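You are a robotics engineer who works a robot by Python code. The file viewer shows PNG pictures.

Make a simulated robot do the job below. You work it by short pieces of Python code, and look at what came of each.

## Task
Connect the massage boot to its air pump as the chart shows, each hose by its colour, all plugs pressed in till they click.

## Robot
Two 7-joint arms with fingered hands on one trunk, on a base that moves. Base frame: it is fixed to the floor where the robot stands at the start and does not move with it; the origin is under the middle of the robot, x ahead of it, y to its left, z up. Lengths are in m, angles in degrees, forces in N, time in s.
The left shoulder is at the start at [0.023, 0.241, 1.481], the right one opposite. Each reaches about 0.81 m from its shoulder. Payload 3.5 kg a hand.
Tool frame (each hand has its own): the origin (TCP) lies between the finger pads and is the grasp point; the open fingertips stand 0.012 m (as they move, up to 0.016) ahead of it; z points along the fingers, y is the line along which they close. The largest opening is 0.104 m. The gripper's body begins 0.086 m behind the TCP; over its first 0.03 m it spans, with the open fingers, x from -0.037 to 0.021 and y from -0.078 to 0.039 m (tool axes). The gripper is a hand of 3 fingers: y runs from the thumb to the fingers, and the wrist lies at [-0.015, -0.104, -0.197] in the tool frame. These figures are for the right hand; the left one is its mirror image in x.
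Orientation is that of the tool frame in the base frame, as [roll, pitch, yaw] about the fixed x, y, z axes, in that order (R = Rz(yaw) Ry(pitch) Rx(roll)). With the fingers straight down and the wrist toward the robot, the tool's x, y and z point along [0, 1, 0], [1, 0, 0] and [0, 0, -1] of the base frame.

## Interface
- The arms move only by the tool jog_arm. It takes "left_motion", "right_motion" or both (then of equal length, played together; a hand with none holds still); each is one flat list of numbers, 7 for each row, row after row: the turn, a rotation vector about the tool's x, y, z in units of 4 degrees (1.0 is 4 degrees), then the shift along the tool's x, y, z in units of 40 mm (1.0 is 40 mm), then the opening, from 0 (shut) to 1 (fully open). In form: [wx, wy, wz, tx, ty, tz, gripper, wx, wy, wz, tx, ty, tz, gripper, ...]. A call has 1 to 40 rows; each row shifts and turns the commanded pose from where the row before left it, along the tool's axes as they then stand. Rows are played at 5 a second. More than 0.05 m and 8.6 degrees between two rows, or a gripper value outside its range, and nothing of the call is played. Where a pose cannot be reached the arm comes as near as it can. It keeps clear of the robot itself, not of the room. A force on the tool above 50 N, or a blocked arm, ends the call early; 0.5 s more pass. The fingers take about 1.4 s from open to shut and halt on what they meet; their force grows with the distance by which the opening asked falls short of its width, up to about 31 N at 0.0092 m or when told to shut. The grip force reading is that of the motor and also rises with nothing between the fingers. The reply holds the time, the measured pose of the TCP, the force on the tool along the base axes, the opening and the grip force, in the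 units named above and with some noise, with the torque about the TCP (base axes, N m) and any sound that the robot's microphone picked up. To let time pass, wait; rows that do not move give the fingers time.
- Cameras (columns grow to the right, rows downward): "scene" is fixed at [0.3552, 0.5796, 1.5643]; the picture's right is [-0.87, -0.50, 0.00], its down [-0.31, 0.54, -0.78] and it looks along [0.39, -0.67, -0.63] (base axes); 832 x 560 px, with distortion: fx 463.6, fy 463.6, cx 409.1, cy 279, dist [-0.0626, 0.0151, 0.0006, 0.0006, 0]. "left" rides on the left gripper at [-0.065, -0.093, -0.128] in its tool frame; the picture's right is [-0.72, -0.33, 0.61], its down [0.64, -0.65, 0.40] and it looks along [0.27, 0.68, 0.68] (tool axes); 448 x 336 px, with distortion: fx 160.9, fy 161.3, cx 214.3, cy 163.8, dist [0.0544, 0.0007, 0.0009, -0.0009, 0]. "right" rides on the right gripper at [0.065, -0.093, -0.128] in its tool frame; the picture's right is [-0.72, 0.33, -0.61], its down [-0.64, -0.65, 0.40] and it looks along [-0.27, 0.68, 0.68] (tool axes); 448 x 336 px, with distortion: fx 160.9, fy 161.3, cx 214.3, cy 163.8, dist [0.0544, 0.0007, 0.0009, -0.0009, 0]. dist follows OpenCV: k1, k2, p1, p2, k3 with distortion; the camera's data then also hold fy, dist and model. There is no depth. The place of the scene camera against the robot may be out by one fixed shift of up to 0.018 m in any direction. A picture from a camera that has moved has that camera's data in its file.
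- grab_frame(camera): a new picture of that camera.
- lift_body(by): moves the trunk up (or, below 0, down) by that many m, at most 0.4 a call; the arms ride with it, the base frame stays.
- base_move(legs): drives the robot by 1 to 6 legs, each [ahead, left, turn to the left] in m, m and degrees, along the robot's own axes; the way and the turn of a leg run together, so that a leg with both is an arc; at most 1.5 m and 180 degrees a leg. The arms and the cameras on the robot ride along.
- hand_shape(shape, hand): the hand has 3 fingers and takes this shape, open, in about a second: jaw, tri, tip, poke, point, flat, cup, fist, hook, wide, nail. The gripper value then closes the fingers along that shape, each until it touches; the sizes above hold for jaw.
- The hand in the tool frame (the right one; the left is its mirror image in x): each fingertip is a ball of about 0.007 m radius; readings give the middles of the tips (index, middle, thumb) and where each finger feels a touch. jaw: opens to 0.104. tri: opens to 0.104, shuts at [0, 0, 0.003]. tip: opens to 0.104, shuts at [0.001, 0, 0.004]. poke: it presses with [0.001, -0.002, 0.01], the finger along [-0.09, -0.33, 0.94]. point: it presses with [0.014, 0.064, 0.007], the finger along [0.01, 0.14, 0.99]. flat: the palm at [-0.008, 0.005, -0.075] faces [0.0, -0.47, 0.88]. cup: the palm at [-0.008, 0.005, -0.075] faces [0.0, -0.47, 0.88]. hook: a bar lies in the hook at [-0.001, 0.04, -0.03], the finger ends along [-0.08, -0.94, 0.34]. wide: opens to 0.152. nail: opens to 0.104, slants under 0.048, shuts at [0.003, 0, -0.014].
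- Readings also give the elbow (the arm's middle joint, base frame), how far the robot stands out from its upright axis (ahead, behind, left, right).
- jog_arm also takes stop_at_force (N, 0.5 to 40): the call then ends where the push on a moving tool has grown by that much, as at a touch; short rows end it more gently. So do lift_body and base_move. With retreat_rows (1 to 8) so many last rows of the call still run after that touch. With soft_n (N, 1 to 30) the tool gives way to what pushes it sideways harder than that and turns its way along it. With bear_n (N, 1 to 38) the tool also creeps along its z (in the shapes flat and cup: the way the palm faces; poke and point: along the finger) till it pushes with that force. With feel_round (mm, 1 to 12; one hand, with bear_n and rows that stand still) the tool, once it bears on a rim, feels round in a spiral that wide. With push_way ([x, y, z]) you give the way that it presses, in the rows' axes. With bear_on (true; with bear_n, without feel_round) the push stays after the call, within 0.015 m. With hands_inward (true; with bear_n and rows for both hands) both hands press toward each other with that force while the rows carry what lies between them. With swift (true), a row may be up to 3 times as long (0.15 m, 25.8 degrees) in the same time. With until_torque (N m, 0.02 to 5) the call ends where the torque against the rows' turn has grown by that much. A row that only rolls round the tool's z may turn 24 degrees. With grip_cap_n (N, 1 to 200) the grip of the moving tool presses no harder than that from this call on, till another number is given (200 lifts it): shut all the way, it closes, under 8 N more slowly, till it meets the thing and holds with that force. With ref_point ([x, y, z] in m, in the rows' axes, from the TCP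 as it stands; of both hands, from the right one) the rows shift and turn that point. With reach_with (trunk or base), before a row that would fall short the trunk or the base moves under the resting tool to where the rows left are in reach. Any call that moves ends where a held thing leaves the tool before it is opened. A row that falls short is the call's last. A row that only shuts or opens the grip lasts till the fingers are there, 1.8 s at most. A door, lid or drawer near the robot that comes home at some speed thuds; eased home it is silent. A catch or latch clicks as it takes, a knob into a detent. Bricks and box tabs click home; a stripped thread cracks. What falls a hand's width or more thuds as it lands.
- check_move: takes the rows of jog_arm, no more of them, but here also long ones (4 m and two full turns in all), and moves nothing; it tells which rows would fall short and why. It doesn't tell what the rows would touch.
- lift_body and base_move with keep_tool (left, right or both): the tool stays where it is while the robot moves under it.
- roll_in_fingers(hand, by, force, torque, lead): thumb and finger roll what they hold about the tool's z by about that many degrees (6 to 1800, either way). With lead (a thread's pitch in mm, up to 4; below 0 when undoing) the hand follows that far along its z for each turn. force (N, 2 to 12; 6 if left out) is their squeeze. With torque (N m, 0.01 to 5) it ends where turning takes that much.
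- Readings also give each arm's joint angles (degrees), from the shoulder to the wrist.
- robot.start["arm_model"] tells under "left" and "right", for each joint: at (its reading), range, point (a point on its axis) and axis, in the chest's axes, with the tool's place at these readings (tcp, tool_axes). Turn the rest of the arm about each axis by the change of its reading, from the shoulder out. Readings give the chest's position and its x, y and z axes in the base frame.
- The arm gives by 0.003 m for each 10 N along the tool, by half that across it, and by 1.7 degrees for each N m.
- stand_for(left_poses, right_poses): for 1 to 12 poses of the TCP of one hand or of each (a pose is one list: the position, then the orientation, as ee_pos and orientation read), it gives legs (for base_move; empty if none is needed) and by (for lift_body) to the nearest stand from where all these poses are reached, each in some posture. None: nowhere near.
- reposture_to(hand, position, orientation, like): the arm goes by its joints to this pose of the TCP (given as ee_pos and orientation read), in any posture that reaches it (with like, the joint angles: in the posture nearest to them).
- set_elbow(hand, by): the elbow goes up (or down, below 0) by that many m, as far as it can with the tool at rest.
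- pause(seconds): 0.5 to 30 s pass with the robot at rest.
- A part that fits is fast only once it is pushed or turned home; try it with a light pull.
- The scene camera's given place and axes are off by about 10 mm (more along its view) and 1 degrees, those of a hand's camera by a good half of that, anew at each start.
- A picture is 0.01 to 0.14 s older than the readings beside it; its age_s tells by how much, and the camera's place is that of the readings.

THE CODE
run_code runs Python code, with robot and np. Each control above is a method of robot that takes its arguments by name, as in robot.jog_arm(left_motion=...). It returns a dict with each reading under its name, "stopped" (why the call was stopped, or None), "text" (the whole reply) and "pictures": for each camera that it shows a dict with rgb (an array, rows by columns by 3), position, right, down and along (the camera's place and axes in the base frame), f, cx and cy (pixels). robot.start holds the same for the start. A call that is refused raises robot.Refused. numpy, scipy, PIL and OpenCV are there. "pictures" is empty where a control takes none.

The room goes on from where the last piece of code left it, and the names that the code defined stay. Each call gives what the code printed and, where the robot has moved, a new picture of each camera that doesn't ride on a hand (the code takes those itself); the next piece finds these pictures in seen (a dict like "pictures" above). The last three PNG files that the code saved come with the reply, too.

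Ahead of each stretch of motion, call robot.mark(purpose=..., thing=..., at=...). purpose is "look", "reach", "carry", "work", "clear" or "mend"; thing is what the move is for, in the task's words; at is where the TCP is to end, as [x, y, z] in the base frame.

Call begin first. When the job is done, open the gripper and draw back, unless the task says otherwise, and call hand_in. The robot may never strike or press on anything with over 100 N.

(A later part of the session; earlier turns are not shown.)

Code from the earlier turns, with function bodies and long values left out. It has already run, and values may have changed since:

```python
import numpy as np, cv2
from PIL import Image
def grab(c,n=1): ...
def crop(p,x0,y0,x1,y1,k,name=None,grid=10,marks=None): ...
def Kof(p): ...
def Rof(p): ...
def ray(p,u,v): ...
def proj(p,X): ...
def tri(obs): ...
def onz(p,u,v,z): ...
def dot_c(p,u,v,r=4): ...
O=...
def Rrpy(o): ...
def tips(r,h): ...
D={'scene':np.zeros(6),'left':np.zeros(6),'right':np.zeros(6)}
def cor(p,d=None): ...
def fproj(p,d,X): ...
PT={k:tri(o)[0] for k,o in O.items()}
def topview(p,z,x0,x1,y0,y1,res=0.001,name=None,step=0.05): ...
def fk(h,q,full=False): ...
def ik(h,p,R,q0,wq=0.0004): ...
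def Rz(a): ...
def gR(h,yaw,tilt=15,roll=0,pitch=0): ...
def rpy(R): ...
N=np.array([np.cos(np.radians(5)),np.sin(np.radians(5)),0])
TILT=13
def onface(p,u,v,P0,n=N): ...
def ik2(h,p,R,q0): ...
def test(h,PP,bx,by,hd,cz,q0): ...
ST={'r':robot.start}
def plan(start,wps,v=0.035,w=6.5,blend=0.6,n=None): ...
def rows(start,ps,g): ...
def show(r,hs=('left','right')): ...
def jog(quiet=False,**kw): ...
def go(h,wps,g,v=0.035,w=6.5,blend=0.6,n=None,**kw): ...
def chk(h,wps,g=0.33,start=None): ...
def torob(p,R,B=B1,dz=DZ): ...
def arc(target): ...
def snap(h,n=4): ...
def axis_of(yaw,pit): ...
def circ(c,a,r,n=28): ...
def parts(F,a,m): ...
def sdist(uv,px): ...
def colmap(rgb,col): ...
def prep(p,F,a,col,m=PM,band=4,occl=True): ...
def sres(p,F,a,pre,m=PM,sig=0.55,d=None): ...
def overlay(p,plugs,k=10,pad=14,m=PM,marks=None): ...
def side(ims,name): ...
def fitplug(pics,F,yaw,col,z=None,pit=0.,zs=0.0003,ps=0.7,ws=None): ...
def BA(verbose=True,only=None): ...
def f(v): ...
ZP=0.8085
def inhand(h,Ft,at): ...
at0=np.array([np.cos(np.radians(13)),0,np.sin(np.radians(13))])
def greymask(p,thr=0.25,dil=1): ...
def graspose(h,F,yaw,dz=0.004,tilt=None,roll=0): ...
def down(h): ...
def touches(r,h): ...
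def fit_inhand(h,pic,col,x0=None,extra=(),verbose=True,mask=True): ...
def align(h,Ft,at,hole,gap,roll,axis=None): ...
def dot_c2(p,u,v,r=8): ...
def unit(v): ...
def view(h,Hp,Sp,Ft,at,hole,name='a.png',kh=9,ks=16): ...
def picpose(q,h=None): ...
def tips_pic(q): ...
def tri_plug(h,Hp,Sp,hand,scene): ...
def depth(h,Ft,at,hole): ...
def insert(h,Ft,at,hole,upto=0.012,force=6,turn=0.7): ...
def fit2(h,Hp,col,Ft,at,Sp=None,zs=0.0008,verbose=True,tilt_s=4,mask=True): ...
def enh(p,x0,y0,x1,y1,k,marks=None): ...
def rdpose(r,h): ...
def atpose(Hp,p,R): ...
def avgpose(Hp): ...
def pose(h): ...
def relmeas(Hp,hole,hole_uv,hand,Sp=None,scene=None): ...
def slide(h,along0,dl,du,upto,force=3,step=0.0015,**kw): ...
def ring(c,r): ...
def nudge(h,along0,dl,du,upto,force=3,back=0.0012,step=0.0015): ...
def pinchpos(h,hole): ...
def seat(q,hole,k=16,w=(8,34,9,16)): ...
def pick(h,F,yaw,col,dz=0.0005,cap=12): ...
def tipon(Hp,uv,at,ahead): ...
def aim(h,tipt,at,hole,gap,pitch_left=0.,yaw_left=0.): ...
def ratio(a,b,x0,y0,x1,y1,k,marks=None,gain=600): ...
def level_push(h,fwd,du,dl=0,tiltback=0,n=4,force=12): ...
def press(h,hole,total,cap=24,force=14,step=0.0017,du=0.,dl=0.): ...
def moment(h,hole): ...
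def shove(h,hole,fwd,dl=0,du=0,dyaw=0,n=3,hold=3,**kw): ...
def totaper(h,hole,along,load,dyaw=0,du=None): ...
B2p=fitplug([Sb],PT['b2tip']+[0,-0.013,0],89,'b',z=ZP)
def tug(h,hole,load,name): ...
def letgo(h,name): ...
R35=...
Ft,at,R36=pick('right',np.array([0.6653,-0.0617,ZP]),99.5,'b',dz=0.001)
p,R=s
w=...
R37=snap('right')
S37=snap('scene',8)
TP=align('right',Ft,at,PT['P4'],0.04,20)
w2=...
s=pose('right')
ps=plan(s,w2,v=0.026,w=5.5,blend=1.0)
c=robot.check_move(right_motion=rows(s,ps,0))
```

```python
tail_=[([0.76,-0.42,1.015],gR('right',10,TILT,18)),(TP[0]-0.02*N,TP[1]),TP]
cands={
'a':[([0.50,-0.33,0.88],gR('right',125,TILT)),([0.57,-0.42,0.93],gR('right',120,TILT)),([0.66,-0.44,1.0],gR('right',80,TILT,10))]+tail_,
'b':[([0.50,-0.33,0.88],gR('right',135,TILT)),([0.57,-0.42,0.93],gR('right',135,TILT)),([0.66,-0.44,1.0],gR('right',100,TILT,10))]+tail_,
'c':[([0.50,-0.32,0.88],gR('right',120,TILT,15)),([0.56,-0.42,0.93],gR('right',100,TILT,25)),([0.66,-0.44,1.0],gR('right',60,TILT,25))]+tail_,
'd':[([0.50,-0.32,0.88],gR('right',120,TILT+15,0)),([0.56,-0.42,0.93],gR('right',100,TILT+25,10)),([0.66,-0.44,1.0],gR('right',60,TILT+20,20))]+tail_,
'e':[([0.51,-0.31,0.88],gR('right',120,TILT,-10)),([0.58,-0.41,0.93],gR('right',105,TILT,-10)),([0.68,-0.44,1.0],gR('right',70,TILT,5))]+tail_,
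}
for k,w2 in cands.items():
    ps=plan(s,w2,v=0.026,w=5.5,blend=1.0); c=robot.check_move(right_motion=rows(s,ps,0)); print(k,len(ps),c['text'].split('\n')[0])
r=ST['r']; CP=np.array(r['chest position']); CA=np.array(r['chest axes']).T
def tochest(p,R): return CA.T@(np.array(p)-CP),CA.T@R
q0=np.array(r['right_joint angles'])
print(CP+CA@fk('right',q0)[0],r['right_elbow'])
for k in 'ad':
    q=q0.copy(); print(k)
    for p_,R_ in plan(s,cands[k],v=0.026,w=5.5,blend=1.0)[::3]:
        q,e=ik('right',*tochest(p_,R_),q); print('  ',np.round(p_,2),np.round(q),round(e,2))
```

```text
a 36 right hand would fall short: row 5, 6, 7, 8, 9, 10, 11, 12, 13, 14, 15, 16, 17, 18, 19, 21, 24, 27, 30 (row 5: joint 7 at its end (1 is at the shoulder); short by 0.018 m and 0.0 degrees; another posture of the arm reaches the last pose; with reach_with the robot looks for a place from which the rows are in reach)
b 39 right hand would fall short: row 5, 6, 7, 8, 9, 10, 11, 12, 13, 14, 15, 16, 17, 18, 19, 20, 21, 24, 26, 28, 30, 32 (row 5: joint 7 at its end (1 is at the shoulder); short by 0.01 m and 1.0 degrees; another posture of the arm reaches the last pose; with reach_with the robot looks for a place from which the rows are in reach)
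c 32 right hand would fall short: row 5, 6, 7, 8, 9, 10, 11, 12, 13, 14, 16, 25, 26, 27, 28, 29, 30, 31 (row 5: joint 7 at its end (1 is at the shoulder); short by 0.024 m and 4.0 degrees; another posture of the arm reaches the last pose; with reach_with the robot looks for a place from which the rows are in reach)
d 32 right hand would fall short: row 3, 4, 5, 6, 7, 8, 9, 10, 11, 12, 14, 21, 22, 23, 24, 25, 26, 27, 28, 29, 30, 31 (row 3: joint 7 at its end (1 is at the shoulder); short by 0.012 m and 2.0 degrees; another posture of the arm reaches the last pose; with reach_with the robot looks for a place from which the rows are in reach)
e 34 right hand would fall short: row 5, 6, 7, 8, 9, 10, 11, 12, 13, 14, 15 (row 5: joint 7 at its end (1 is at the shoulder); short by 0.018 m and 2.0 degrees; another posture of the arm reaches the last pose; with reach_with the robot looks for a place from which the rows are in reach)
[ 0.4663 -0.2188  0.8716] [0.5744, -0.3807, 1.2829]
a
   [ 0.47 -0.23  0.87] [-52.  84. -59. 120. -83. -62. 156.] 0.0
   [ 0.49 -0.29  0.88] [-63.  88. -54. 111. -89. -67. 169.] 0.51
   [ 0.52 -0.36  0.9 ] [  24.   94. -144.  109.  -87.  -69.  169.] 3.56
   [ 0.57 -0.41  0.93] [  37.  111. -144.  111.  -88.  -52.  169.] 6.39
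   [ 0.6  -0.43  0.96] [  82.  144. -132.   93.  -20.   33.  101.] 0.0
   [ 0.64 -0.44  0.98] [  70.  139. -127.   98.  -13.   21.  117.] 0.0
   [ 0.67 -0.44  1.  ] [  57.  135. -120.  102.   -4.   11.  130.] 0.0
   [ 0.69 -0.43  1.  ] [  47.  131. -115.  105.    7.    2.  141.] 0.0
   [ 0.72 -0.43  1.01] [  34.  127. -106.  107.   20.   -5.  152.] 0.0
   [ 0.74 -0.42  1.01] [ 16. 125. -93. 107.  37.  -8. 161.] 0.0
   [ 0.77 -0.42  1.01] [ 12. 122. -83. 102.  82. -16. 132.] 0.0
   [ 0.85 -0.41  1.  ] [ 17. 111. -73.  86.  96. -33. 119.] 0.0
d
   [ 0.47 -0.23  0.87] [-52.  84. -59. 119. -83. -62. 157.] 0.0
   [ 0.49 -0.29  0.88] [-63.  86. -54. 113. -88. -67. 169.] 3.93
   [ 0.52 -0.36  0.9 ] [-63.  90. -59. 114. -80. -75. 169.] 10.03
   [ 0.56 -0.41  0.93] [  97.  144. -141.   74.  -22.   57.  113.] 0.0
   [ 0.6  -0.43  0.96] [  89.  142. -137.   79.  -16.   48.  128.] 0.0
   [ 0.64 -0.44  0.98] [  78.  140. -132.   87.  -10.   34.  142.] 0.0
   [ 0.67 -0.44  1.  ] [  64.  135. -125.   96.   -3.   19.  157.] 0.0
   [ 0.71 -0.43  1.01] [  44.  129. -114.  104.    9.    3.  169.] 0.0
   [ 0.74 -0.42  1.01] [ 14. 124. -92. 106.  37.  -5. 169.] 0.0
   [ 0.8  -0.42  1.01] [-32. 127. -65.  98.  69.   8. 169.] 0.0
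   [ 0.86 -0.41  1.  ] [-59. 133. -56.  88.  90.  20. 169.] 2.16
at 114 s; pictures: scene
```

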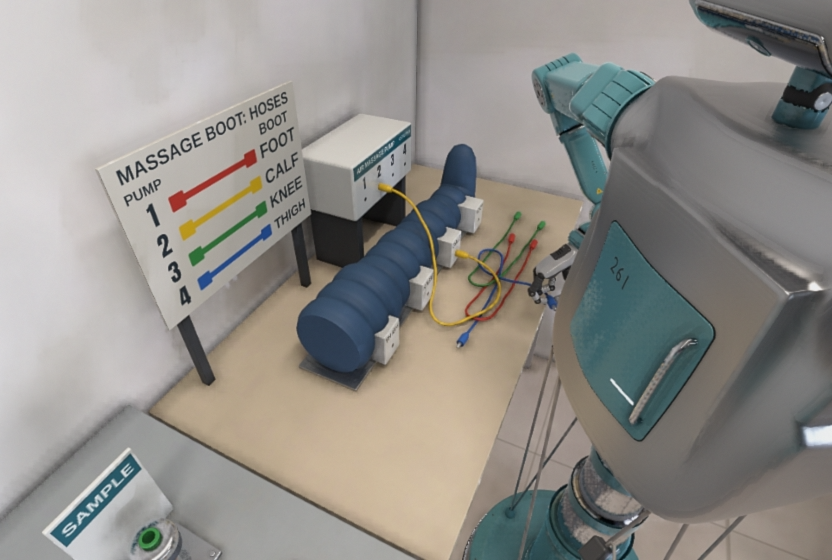

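```python
import re,itertools
def short(h,wps,s,**kw):
    ps=plan(s,wps,**kw)
    if len(ps)>40: return 99,'long',ps
    t=robot.check_move(**{h+'_motion':rows(s,ps,0)})['text'].split('\n')[0]
    if 'every row' in t: return 0,t,ps
    m=re.search(r'short: row ([\d, ]+)',t); return len(m.group(1).split(',')),t[:170],ps
res=[]
for (p1,p2),(y1,y2,y3),ro in itertools.product([((0.53,-0.30,0.88),(0.60,-0.38,0.95)),((0.51,-0.31,0.87),(0.58,-0.40,0.92)),((0.54,-0.28,0.90),(0.62,-0.36,0.98))],[(100,65,30),(80,40,15),(110,90,50)],[0,-12]):
    w2=[(p1,gR('right',y1,TILT,ro)),(p2,gR('right',y2,TILT,ro+5)),([0.70,-0.42,1.0],gR('right',y3,TILT,12)),([0.78,-0.415,1.005],gR('right',8,TILT,18)),TP]
    n,t,ps=short('right',w2,s,v=0.026,w=5.5,blend=1.0); res.append((n,w2)); print(p1,(y1,y2,y3),ro,n,t if n else '')
```

```text
(0.53, -0.3, 0.88) (100, 65, 30) 0 12 right hand would fall short: row 5, 6, 7, 8, 9, 10, 11, 12, 13, 14, 15, 16 (row 5: joint 1, 7 at its end (1 is at the shoulder); short by 0.012 m and 3.0 degrees; another
(0.53, -0.3, 0.88) (100, 65, 30) -12 16 right hand would fall short: row 6, 7, 8, 9, 10, 11, 12, 13, 14, 15, 16, 17, 18, 19, 20, 21 (row 6: joint 1, 7 at its end (1 is at the shoulder); short by 0.01 m and 2.0 
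(0.53, -0.3, 0.88) (80, 40, 15) 0 15 right hand would fall short: row 7, 8, 9, 10, 11, 12, 13, 14, 15, 16, 17, 18, 19, 20, 21 (row 7: joint 1, 7 at its end (1 is at the shoulder); short by 0.006 m and 2.0 de
(0.53, -0.3, 0.88) (80, 40, 15) -12 14 right hand would fall short: row 10, 11, 12, 13, 14, 15, 16, 17, 18, 19, 20, 21, 22, 23 (row 10: joint 1, 7 at its end (1 is at the shoulder); short by 0.013 m and 5.0 de
(0.53, -0.3, 0.88) (110, 90, 50) 0 14 right hand would fall short: row 5, 6, 7, 8, 9, 10, 11, 12, 13, 14, 15, 16, 17, 24 (row 5: joint 1, 7 at its end (1 is at the shoulder); short by 0.025 m and 4.0 degrees;
(0.53, -0.3, 0.88) (110, 90, 50) -12 21 right hand would fall short: row 5, 6, 7, 8, 9, 10, 11, 12, 13, 14, 15, 16, 17, 18, 19, 20, 21, 22, 23, 24, 26 (row 5: joint 7 at its end (1 is at the shoulder); short by
(0.51, -0.31, 0.87) (100, 65, 30) 0 17 right hand would fall short: row 5, 6, 7, 8, 9, 10, 11, 12, 13, 14, 15, 16, 22, 23, 24, 25, 26 (row 5: joint 1, 7 at its end (1 is at the shoulder); short by 0.011 m and 
(0.51, -0.31, 0.87) (100, 65, 30) -12 15 right hand would fall short: row 6, 7, 8, 9, 10, 11, 12, 13, 14, 15, 16, 17, 18, 19, 20 (row 6: joint 7 at its end (1 is at the shoulder); short by 0.014 m and 4.0 degree
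(0.51, -0.31, 0.87) (80, 40, 15) 0 18 right hand would fall short: row 7, 8, 9, 10, 11, 12, 13, 14, 15, 16, 17, 18, 19, 20, 21, 24, 25, 26 (row 7: joint 1, 7 at its end (1 is at the shoulder); short by 0.004 
(0.51, -0.31, 0.87) (80, 40, 15) -12 14 right hand would fall short: row 10, 11, 12, 13, 14, 15, 16, 17, 18, 19, 20, 21, 22, 23 (row 10: joint 1, 7 at its end (1 is at the shoulder); short by 0.013 m and 5.0 de
(0.51, -0.31, 0.87) (110, 90, 50) 0 9 right hand would fall short: row 5, 6, 7, 8, 9, 10, 11, 12, 13 (row 5: joint 1, 7 at its end (1 is at the shoulder); short by 0.023 m and 4.0 degrees; another posture of 
(0.51, -0.31, 0.87) (110, 90, 50) -12 14 right hand would fall short: row 5, 6, 7, 8, 9, 10, 11, 12, 13, 14, 15, 16, 25, 26 (row 5: joint 7 at its end (1 is at the shoulder); short by 0.022 m and 4.0 degrees; an
(0.54, -0.28, 0.9) (100, 65, 30) 0 7 right hand would fall short: row 5, 6, 7, 8, 9, 10, 11 (row 5: joint 7 at its end (1 is at the shoulder); short by 0.008 m and 2.0 degrees; another posture of the arm rea
(0.54, -0.28, 0.9) (100, 65, 30) -12 15 right hand would fall short: row 7, 8, 9, 10, 11, 12, 13, 14, 15, 16, 17, 18, 19, 20, 21 (row 7: joint 1, 7 at its end (1 is at the shoulder); short by 0.019 m and 5.0 de
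(0.54, -0.28, 0.9) (80, 40, 15) 0 14 right hand would fall short: row 8, 9, 10, 11, 12, 13, 14, 15, 16, 17, 18, 19, 20, 21 (row 8: joint 1, 7 at its end (1 is at the shoulder); short by 0.014 m and 5.0 degre
(0.54, -0.28, 0.9) (80, 40, 15) -12 13 right hand would fall short: row 11, 12, 13, 14, 15, 16, 17, 18, 19, 20, 21, 22, 23 (row 11: joint 1, 7 at its end (1 is at the shoulder); short by 0.018 m and 5.0 degree
(0.54, -0.28, 0.9) (110, 90, 50) 0 6 right hand would fall short: row 5, 6, 7, 8, 9, 11 (row 5: joint 7 at its end (1 is at the shoulder); short by 0.022 m and 3.0 degrees; another posture of the arm reaches
(0.54, -0.28, 0.9) (110, 90, 50) -12 21 right hand would fall short: row 5, 6, 7, 8, 9, 10, 11, 12, 13, 14, 15, 16, 17, 18, 19, 20, 21, 22, 23, 24, 26 (row 5: joint 7 at its end (1 is at the shoulder); short by
at 114 s; pictures: scene
```

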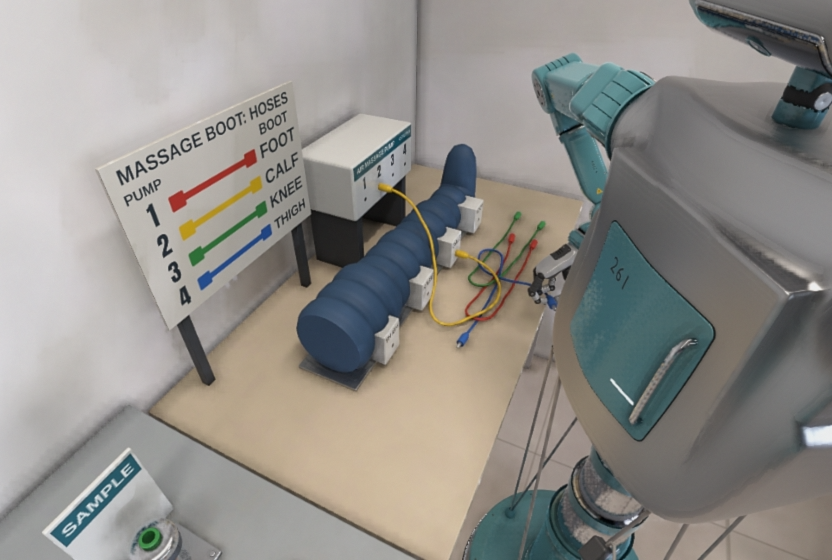

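```python
def frame_of(B):
    x,y,hd=ST['r']['robot x, y, heading']; d=hd-B[2]
    return lambda p,R:(Rz(d)@(np.array(p,float)-[B[0],B[1],0])+[x,y,0],Rz(d)@R)   # world pose at stand B -> same pose to the robot as it stands now
def after(B,p,R):
    x,y,hd=ST['r']['robot x, y, heading']; d=B[2]-hd
    return Rz(d)@(p-[x,y,0])+[B[0],B[1],0],Rz(d)@R
gB2=graspose('right',B2p[:3],B2p[3],0)
for B in [(0.25,-0.07,28),(0.25,-0.10,35),(0.255,-0.05,22),(0.25,-0.12,40)]:
    f=frame_of(B); p1,R1_=after(B,*s); print(B,'hand at',p1,rpy(R1_),'left at',after(B,*pose('left'))[0])
    for yy in ((95,60),(80,45)):
        w2=[([0.55,p1[1]+0.04,0.91],gR('right',yy[0],TILT,0)),([0.66,-0.35,1.0],gR('right',yy[1],TILT,8)),([0.78,-0.41,1.01],gR('right',10,TILT,18)),TP]
        n,t,ps=short('right',[f(*a) for a in w2],s,v=0.026,w=5.5,blend=1.0); print('  ',yy,n,t)
    rest=[align('right',Ft,at0,PT['P4'],-0.024,20),([0.76,-0.33,1.03],gR('right',30,TILT,10)),(gB2[0]+[0,0,0.1],gB2[1]),gB2,(gB2[0]+[0,0.05,0.06],gR('right',50,TILT,10)),align('right',Ft,at0,PT['THIGH'],0.04,25),align('right',Ft,at0,PT['THIGH'],-0.024,25)]
    print('  ',robot.check_move(right_motion=rows(s,[f(*a) for a in w2+rest],0))['text'].split('\n')[0])
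    q,e=ik2('right',*tochest(*f(*rest[-1])),np.array([10,15,0,100,-10,-90,120.])); print('   THIGH q',np.round(q),e)
```

```text
(0.25, -0.07, 28) hand at [ 0.4312 -0.3689  0.8717] [-179.9367  -13.0917  113.665 ] left at [0.4233 0.3253 0.9287]
   (95, 60) 2 right hand would fall short: row 11, 12 (row 11: joint 4 at its end (1 is at the shoulder); short by 0.021 m and 5.0 degrees; another posture of the arm reaches the last 
   (80, 45) 5 right hand would fall short: row 10, 11, 12, 13, 14 (row 10: joint 4 at its end (1 is at the shoulder); short by 0.021 m and 5.0 degrees; another posture of the arm reach
   right hand would fall short: row 2, 3 (row 2: joint 4 at its end (1 is at the shoulder); short by 0.104 m and 27.0 degrees; another posture of the arm reaches the last pose; with reach_with the robot looks for a place from which the rows are in reach)
   THIGH q [ 31.  10. -53.  78.  14. -97. 166.] 8.04454088365453e-05
(0.25, -0.1, 35) hand at [ 0.4663 -0.3746  0.8717] [-179.9367  -13.0917  120.665 ] left at [0.3738 0.3135 0.9287]
   (95, 60) 5 right hand would fall short: row 9, 10, 11, 12, 13 (row 9: joint 4 at its end (1 is at the shoulder); short by 0.015 m and 4.0 degrees; another posture of the arm reaches
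   (80, 45) 7 right hand would fall short: row 11, 12, 13, 14, 15, 16, 17 (row 11: joint 4 at its end (1 is at the shoulder); short by 0.021 m and 5.0 degrees; another posture of the a
   right hand would fall short: row 2, 3 (row 2: joint 4 at its end (1 is at the shoulder); short by 0.116 m and 29.0 degrees; another posture of the arm reaches the last pose; with reach_with the robot looks for a place from which the rows are in reach)
   THIGH q [ 28.  11. -46.  79.  11. -99. 167.] 6.151993062243165e-05
(0.255, -0.05, 22) hand at [ 0.404  -0.3662  0.8717] [-179.9367  -13.0917  107.665 ] left at [0.4686 0.3251 0.9287]
   (95, 60) 0 every row is in reach
   (80, 45) 3 right hand would fall short: row 11, 12, 13 (row 11: joint 4 at its end (1 is at the shoulder); short by 0.022 m and 5.0 degrees; another posture of the arm reaches the l
   right hand would fall short: row 2 (row 2: joint 4 at its end (1 is at the shoulder); short by 0.085 m and 21.0 degrees; another posture of the arm reaches the last pose; with reach_with the robot looks for a place from which the rows are in reach)
   THIGH q [ 36.  10. -61.  76.  19. -95. 167.] 0.00011898242527977988
(0.25, -0.12, 40) hand at [ 0.4894 -0.3747  0.8717] [-179.9367  -13.0917  125.665 ] left at [0.3373 0.3027 0.9287]
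   (95, 60) 9 right hand would fall short: row 9, 10, 11, 12, 13, 14, 15, 16, 18 (row 9: joint 4 at its end (1 is at the shoulder); short by 0.011 m and 3.0 degrees; another posture of
   (80, 45) 12 right hand would fall short: row 11, 12, 13, 14, 15, 16, 17, 18, 19, 20, 21, 22 (row 11: joint 4 at its end (1 is at the shoulder); short by 0.015 m and 4.0 degrees; anot
   right hand would fall short: row 2, 3, 4, 5, 7 (row 2: joint 4 at its end (1 is at the shoulder); short by 0.122 m and 31.0 degrees; another posture of the arm reaches the last pose; with reach_with the robot looks for a place from which the rows are in reach)
   THIGH q [  25.   11.  -40.   81.    8. -100.  167.] 5.081660688292889e-05
at 114 s; pictures: scene
```

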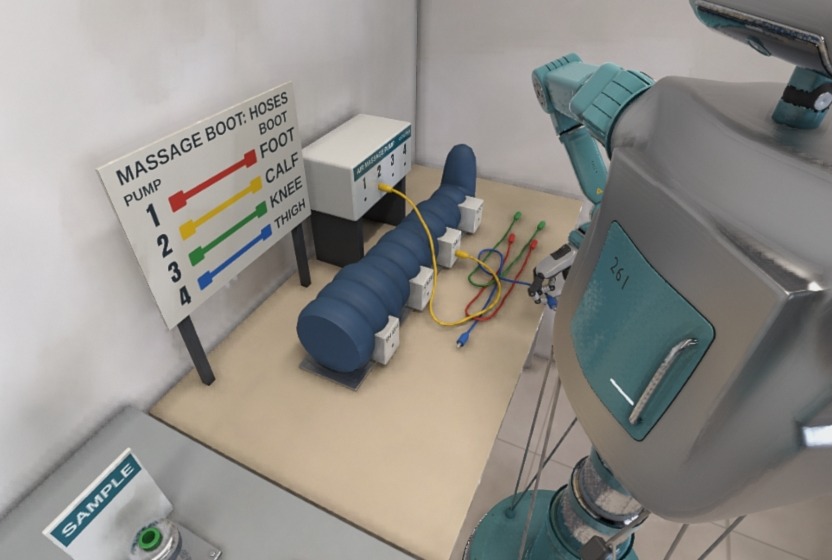

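```python
B2=(0.25,-0.048,23.5); leg=arc(B2); print(leg)
robot.mark(purpose='carry',thing='blue hose plug to pump socket 4, round the yellow loop',at=[float(v) for v in after(B2,*s)[0]])
r=robot.base_move(legs=[leg]); ST['r']=r; show(r); print(r['robot x, y, heading'])
R38=snap('right'); S38=snap('scene',8)
crop(S38,400,190,570,370,6,'a.png')
s=pose('right'); p1=s[0]
for z1,z2,yy in ((0.90,0.98,(95,60)),(0.89,0.96,(95,60)),(0.89,0.96,(100,70)),(0.91,1.0,(100,70))):
    w2=[([0.55,-0.335,z1],gR('right',yy[0],TILT,0)),([0.67,-0.37,z2],gR('right',yy[1],TILT,8)),([0.78,-0.41,1.01],gR('right',12,TILT,18)),TP]
    n,t,ps=short('right',w2,s,v=0.026,w=5.5,blend=1.0); print(z1,z2,yy,n,t)
```

```text
[-0.025199818150300216, -0.08374889014642092, -16.0]
t 115.8 stopped None
left [0.4574, 0.3329, 0.9295] [180.0, 0.0, 113.9] F [0.6, -0.9, -1.2] T [0.02, 0.0, -0.03] w 0.1036 0.1 q [-13.3, 41.3, -13.3, 132.4, 12.4, -70.2, 37.5] tips [[-0.0057, 0.0586, 0.003], [0.0113, 0.0587, 0.0037], [-0.0004, -0.0589, 0.0027]]
right [0.4105, -0.3609, 0.8711] [-179.8, -13.1, 109.0] F [-0.4, 0.8, -0.8] T [0.02, 0.0, 0.02] w 0.0112 12.1 q [-51.7, 83.4, -58.9, 121.0, -81.3, -61.0, 153.8] tips [[0.0025, 0.0119, -0.0137], [-0.0095, -0.0017, -0.059], [0.0032, -0.0139, -0.0149]]
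  > right_touch: [[0.003, 0.0076, -0.0137], -, [0.0024, -0.0083, -0.0147]]
[0.2579, -0.0486, 23.8]
0.9 0.98 (95, 60) 0 every row is in reach
0.89 0.96 (95, 60) 0 every row is in reach
0.89 0.96 (100, 70) 0 every row is in reach
0.91 1.0 (100, 70) 0 every row is in reach
at 116 s; pictures: scene, a.png
```

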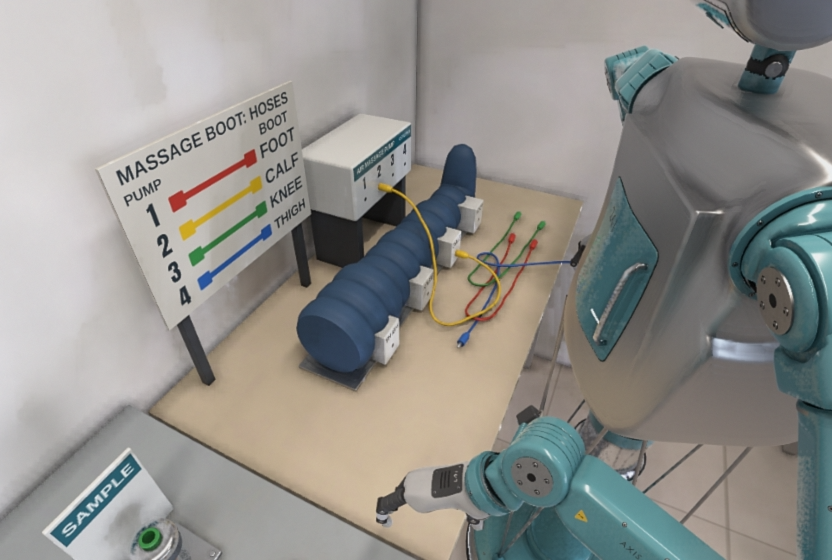

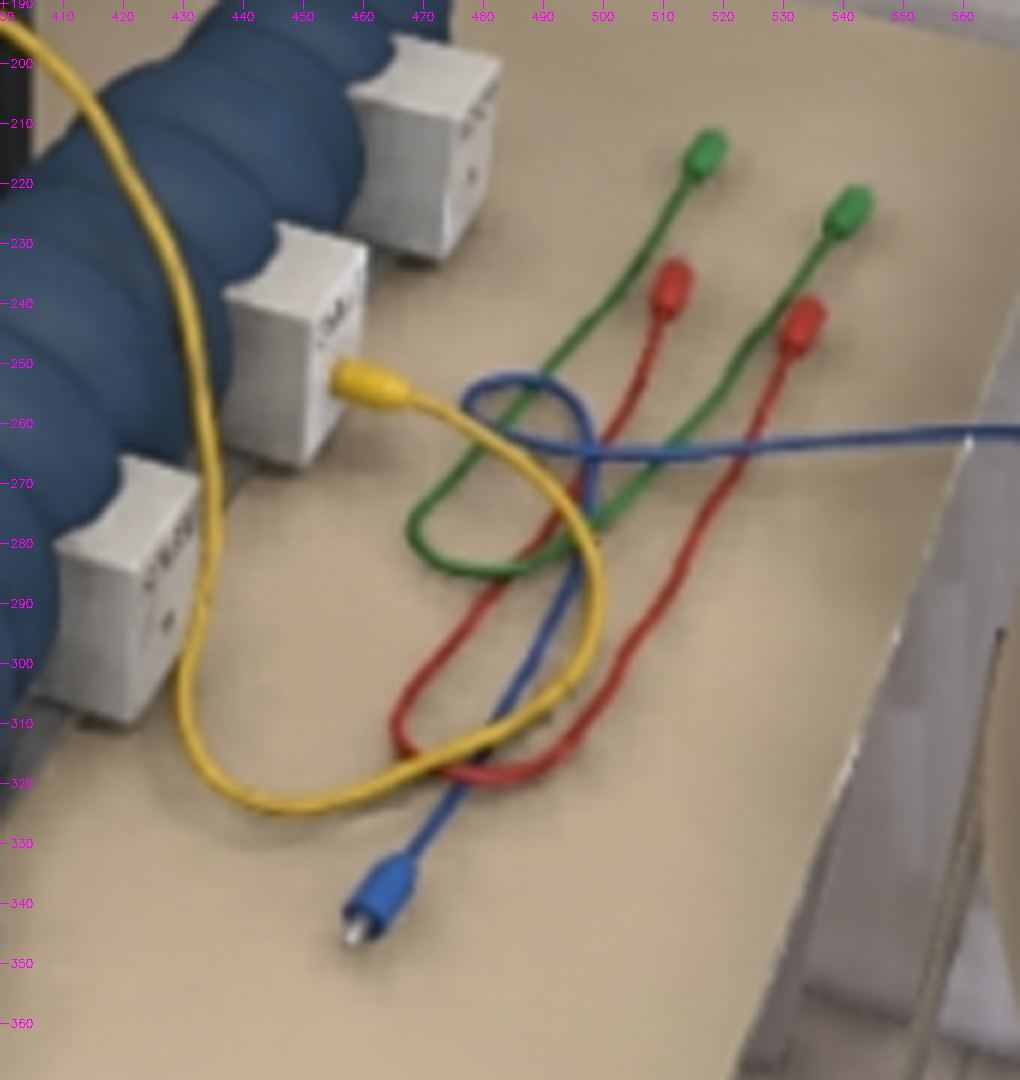

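```python
TP=align('right',Ft,at0,PT['P4'],0.034,20)
best=None
for y1_,y2_,z1,z2 in ((-0.37,-0.41,0.93,1.03),(-0.36,-0.40,0.92,1.02),(-0.35,-0.39,0.91,1.01),(-0.335,-0.37,0.91,1.0)):
    w2=[([0.55,y1_,z1],gR('right',100,TILT,0)),([0.67,y2_,z2],gR('right',70,TILT,8)),([0.78,-0.415,1.015],gR('right',14,TILT,18)),TP]
    n,t,ps=short('right',w2,s,v=0.026,w=5.5,blend=1.0); print(y1_,n,t)
    if n==0: best=ps; break
if best:
    robot.mark(purpose='carry',thing='blue hose plug to pump socket 4',at=[float(v) for v in TP[0]])
    r=jog(right_motion=rows(s,best,0)+[0,0,0,0,0,0,0.0])
    R39=snap('right',8); S39=snap('scene',16)
    view('right',R39,S39,Ft,at,PT['P4'])
    Image.fromarray(R39['rgb'].astype(np.uint8)).resize((1344,1008),Image.LANCZOS).save('b.png')
    crop(S39,390,140,570,360,5,'c.png')
```

```text
-0.37 0 every row is in reach
t 121.9 stopped None
right [0.8752, -0.4053, 0.995] [-159.4, -12.1, 0.5] F [-0.1, 0.2, -0.3] T [-0.01, 0.02, -0.05] w 0.0111 11.7 q [-50.5, 118.0, 8.9, 87.2, 87.5, -45.9, 137.4] tips [[0.0025, 0.0119, -0.0137], [-0.0095, -0.0017, -0.059], [0.0028, -0.0136, -0.016]]
  > right_touch: [[0.003, 0.0084, -0.0139], -, [0.0031, -0.0098, -0.0148]]
  > right joints allow a turn about the tool's z of: [40.0, -80.0]
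right tip,front,tail,hole [[183.6, 173.1], [196.1, 180.1], [225.1, 196.4], [152.5, 153.5]]
scene tip,front,tail,hole [[416.0, 166.0], [420.9, 167.1], [432.9, 169.6], [404.4, 163.4]]
tip - hole: along -34.7 left 1.3 up 0.5 mm; axis yaw 6.5 pitch 0.4
at 122 s; pictures: scene, a.png, b.png, c.png
```

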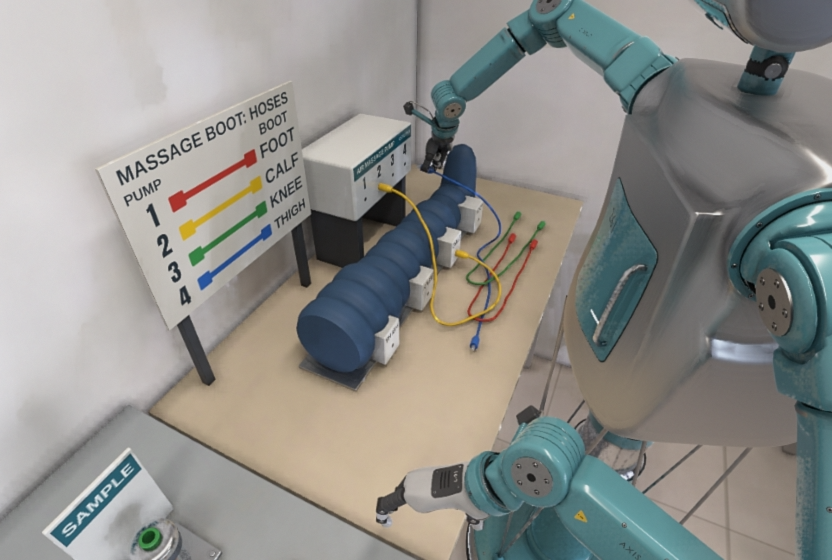

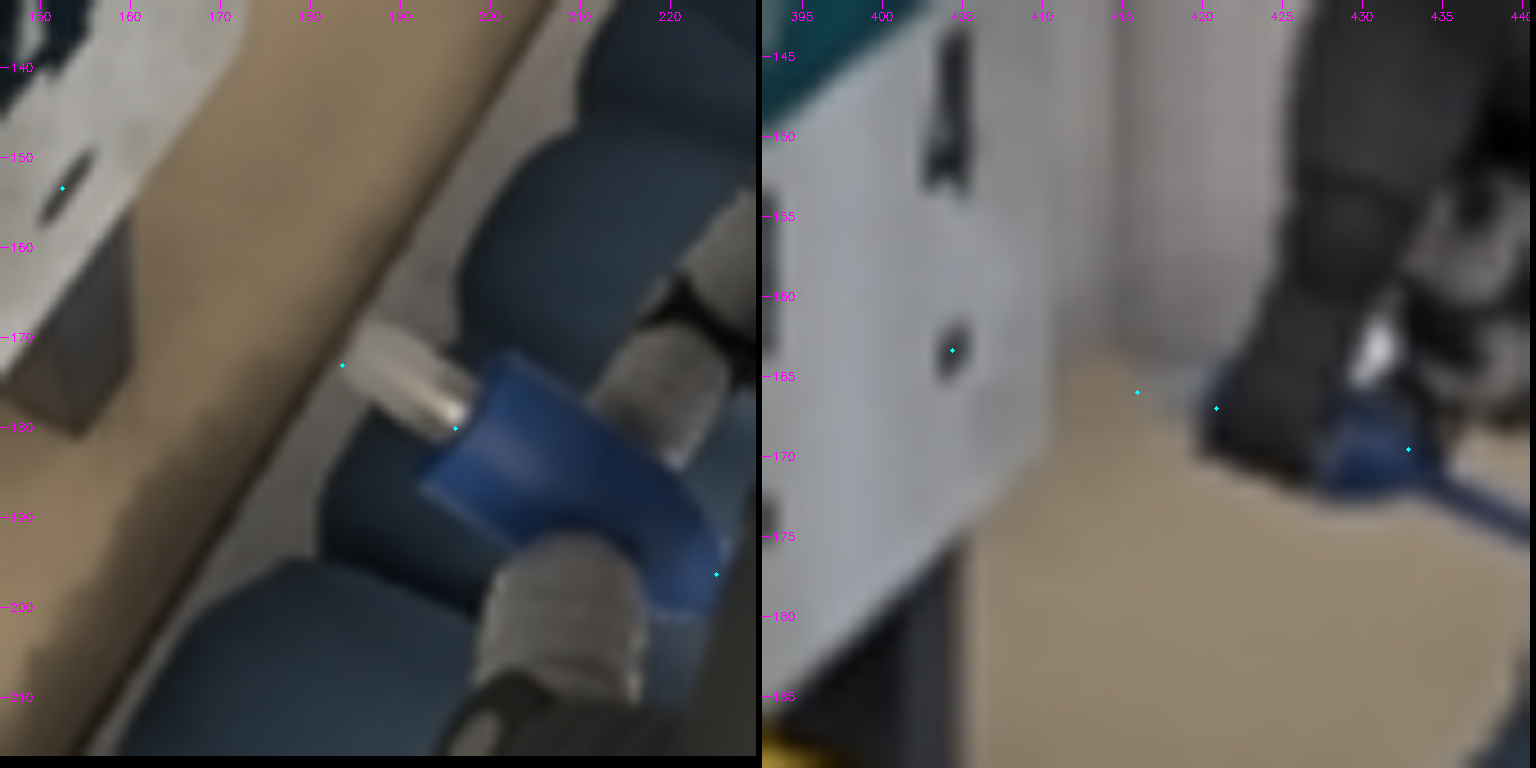

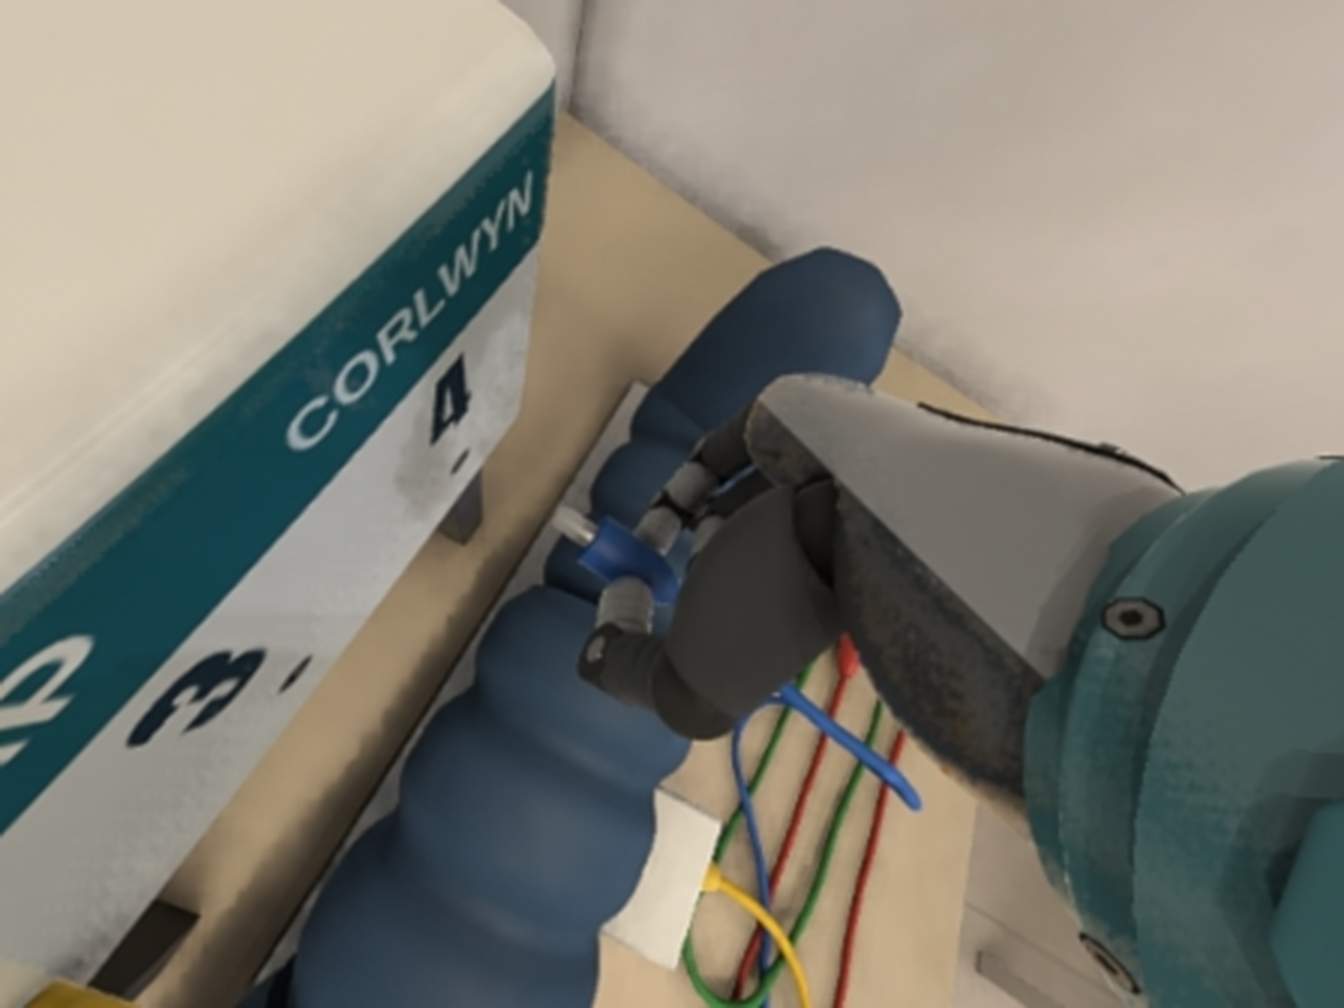

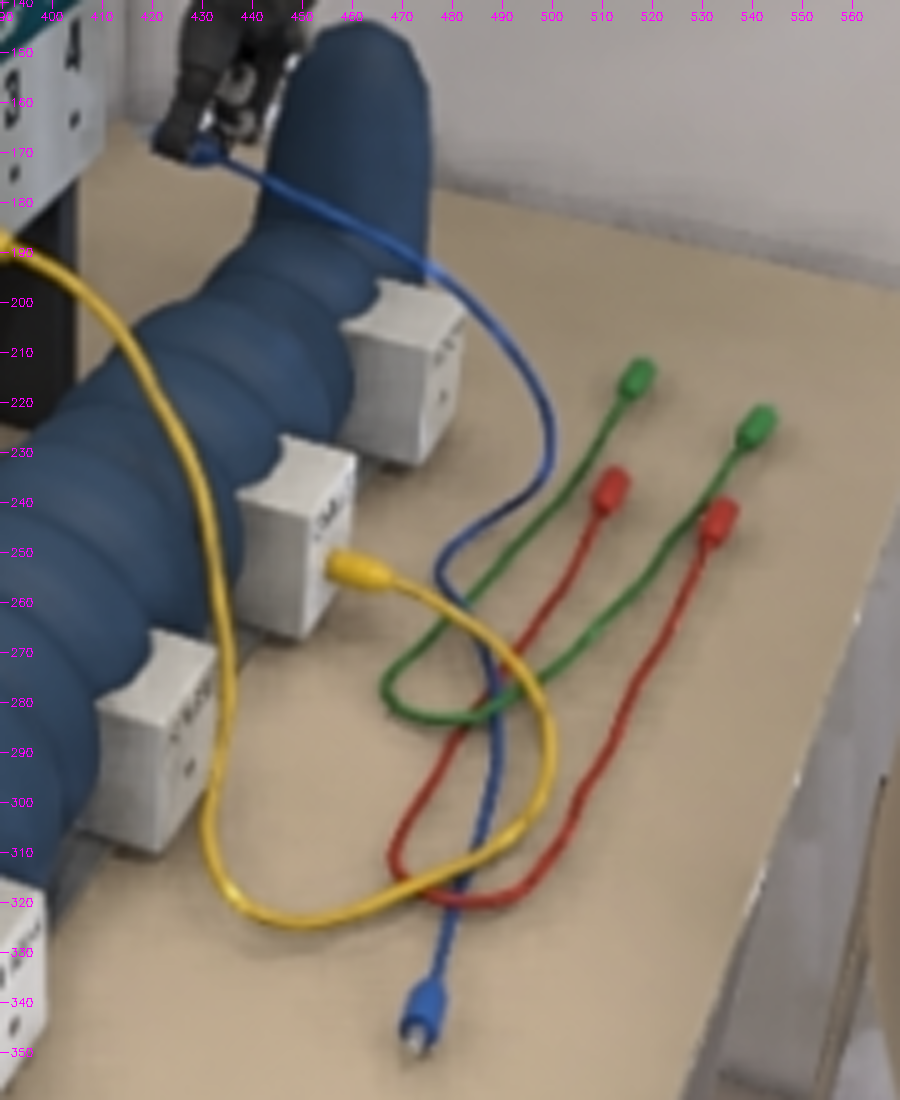

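```python
view('right',R39,S39,Ft,at,PT['P4'],name='a.png',kh=9,ks=16)
Image.fromarray(np.clip(S39['rgb'],0,255).astype(np.uint8)).resize((1664,1120),Image.BICUBIC).save('b.png')
print(ST['r']['text'])
```

```text
right tip,front,tail,hole [[183.6, 173.1], [196.1, 180.1], [225.1, 196.4], [152.5, 153.5]]
scene tip,front,tail,hole [[416.0, 166.0], [420.9, 167.1], [432.9, 169.6], [404.4, 163.4]]
tip - hole: along -34.7 left 1.3 up 0.5 mm; axis yaw 6.5 pitch 0.4
clock: 121.9
left_ee_pos: [0.4575, 0.3328, 0.9296]
left_orientation: [180.0, 0.0, 113.7]
left_contact_force: [0.0, 0.2, -1.0]
left_ft_torque: [-0.04, -0.01, 0.01]
left_grip_width: 0.1036
left_grasp_force: 0.1
left_shape: jaw
left_fingertips: [[-0.0057, 0.0586, 0.003], [0.0113, 0.0587, 0.0037], [-0.0004, -0.0589, 0.0027]]
left_joint angles: [-13.3, 41.4, -13.2, 132.6, 12.5, -70.5, 37.5]
left_elbow: [0.0807, 0.3472, 1.0994]
right_ee_pos: [0.8752, -0.4053, 0.995]
right_orientation: [-159.4, -12.1, 0.5]
right_contact_force: [-0.1, 0.2, -0.3]
right_ft_torque: [-0.01, 0.02, -0.05]
right_grip_width: 0.0111
right_grasp_force: 11.7
right_shape: nail
right_fingertips: [[0.0025, 0.0119, -0.0137], [-0.0095, -0.0017, -0.059], [0.0028, -0.0136, -0.016]]
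right_touch: [[0.003, 0.0084, -0.0139], -, [0.0031, -0.0098, -0.0148]]
right_joint angles: [-50.5, 118.0, 8.9, 87.2, 87.5, -45.9, 137.4]
right_elbow: [0.6123, -0.4452, 1.3922]
right joints allow a turn about the tool's z of: [40.0, -80.0]
trunk travel left (down, up): [-0.425, 0.329]
robot x, y, heading: [0.258, -0.0488, 23.8]
stands out: [0.489, 0.24, 0.51, 0.635]
chest position: [0.2721, -0.0452, 1.3295]
chest axes: [[0.9142, 0.4023, -0.0498], [-0.4028, 0.9153, 0.0001], [0.0457, 0.0199, 0.9988]]
at 122 s; pictures: a.png, b.png
```

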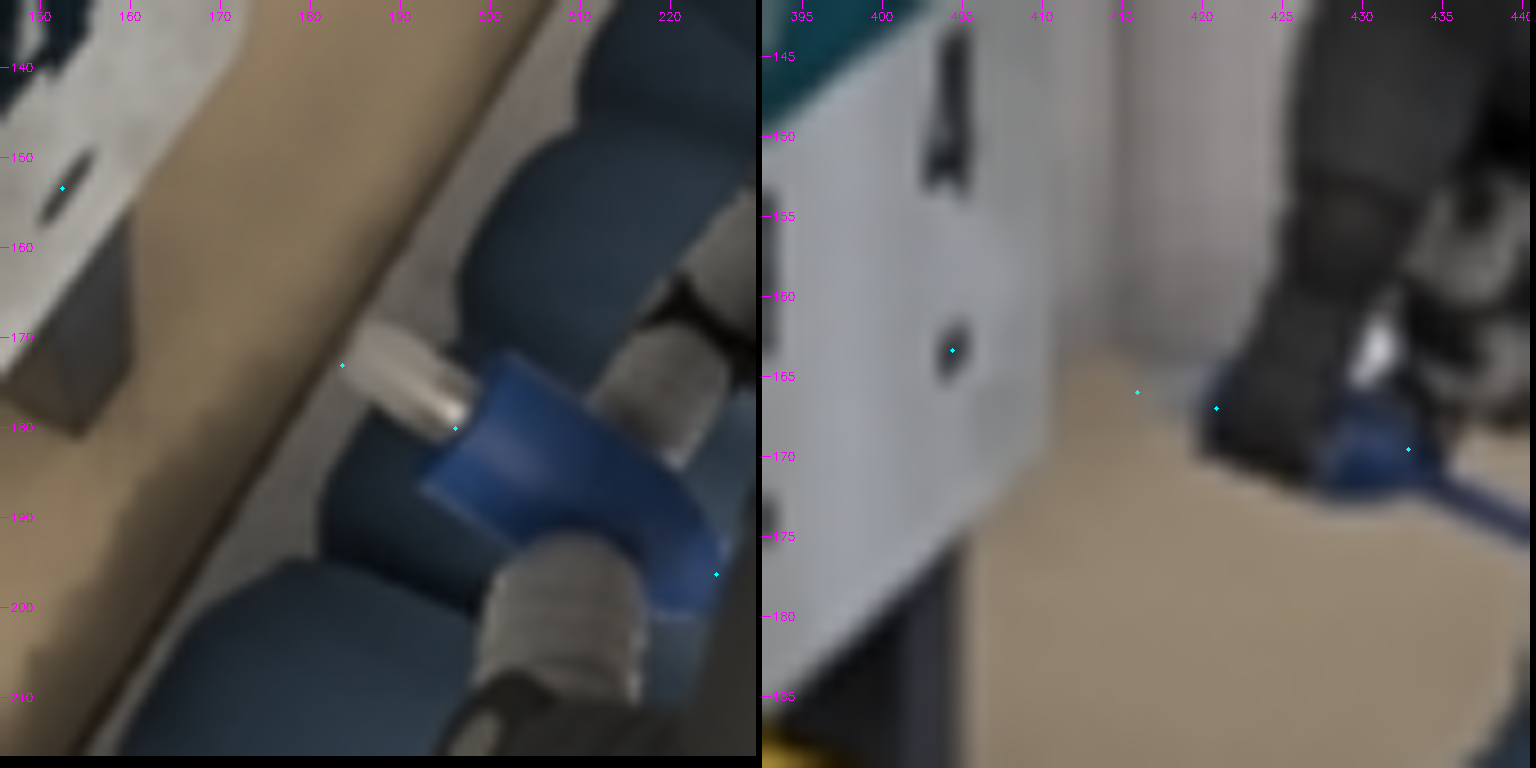

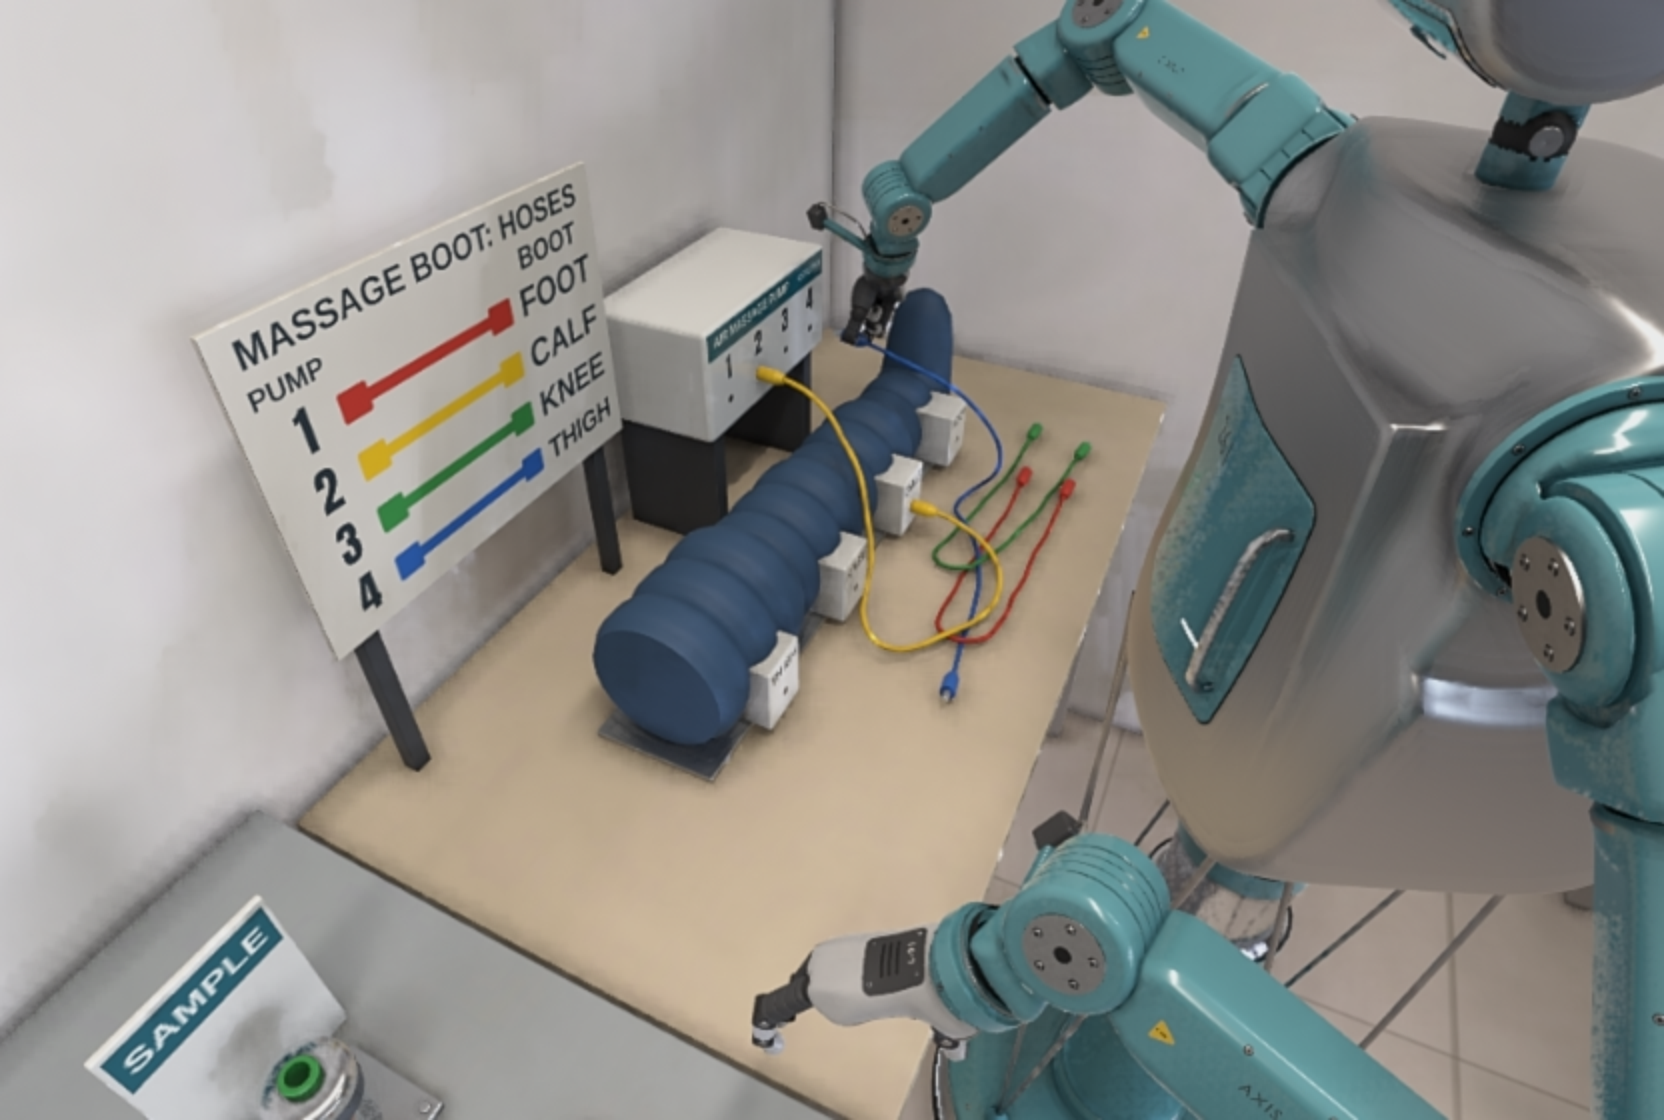

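```python
R40=snap('right',8); S40=snap('scene',8)
side([enh(R40,175,160,235,210,13),enh(S40,408,156,440,178,24)],'a.png')
p,R,out=relmeas(R40,PT['P4'],(152.9,153.6),[(185,171),(197.3,179),(225,197)],S40,[(416.3,165.8),(421,167.0),(433.3,170.5)])
print(dot_c(R40,153,154,6),dot_c(S40,404,163,4))
```

```text
pose shift [ 1.2431 -0.0163  0.3212]
along,left,up [-34.4703  -1.2603  -0.0443] tool [ 0.0356  0.0005 -0.0071] [array([ 0., -0.]), array([-0., -0.])]
along,left,up [-49.0107  -0.5939   0.06  ] tool [ 0.0214 -0.0002 -0.0103] [array([ 0.1, -0. ]), array([-0.3,  0. ])]
along,left,up [-83.4936   0.1369  -2.4414] tool [-0.0128 -0.     -0.0154] [array([-0.1,  0. ]), array([ 0.2, -0. ])]
pinch [-68.2795  -0.1003   0.561 ]
(156.81841409043327, 157.78486939210393) (404.44798328144805, 163.4691142878589)
at 122 s; pictures: a.png
```

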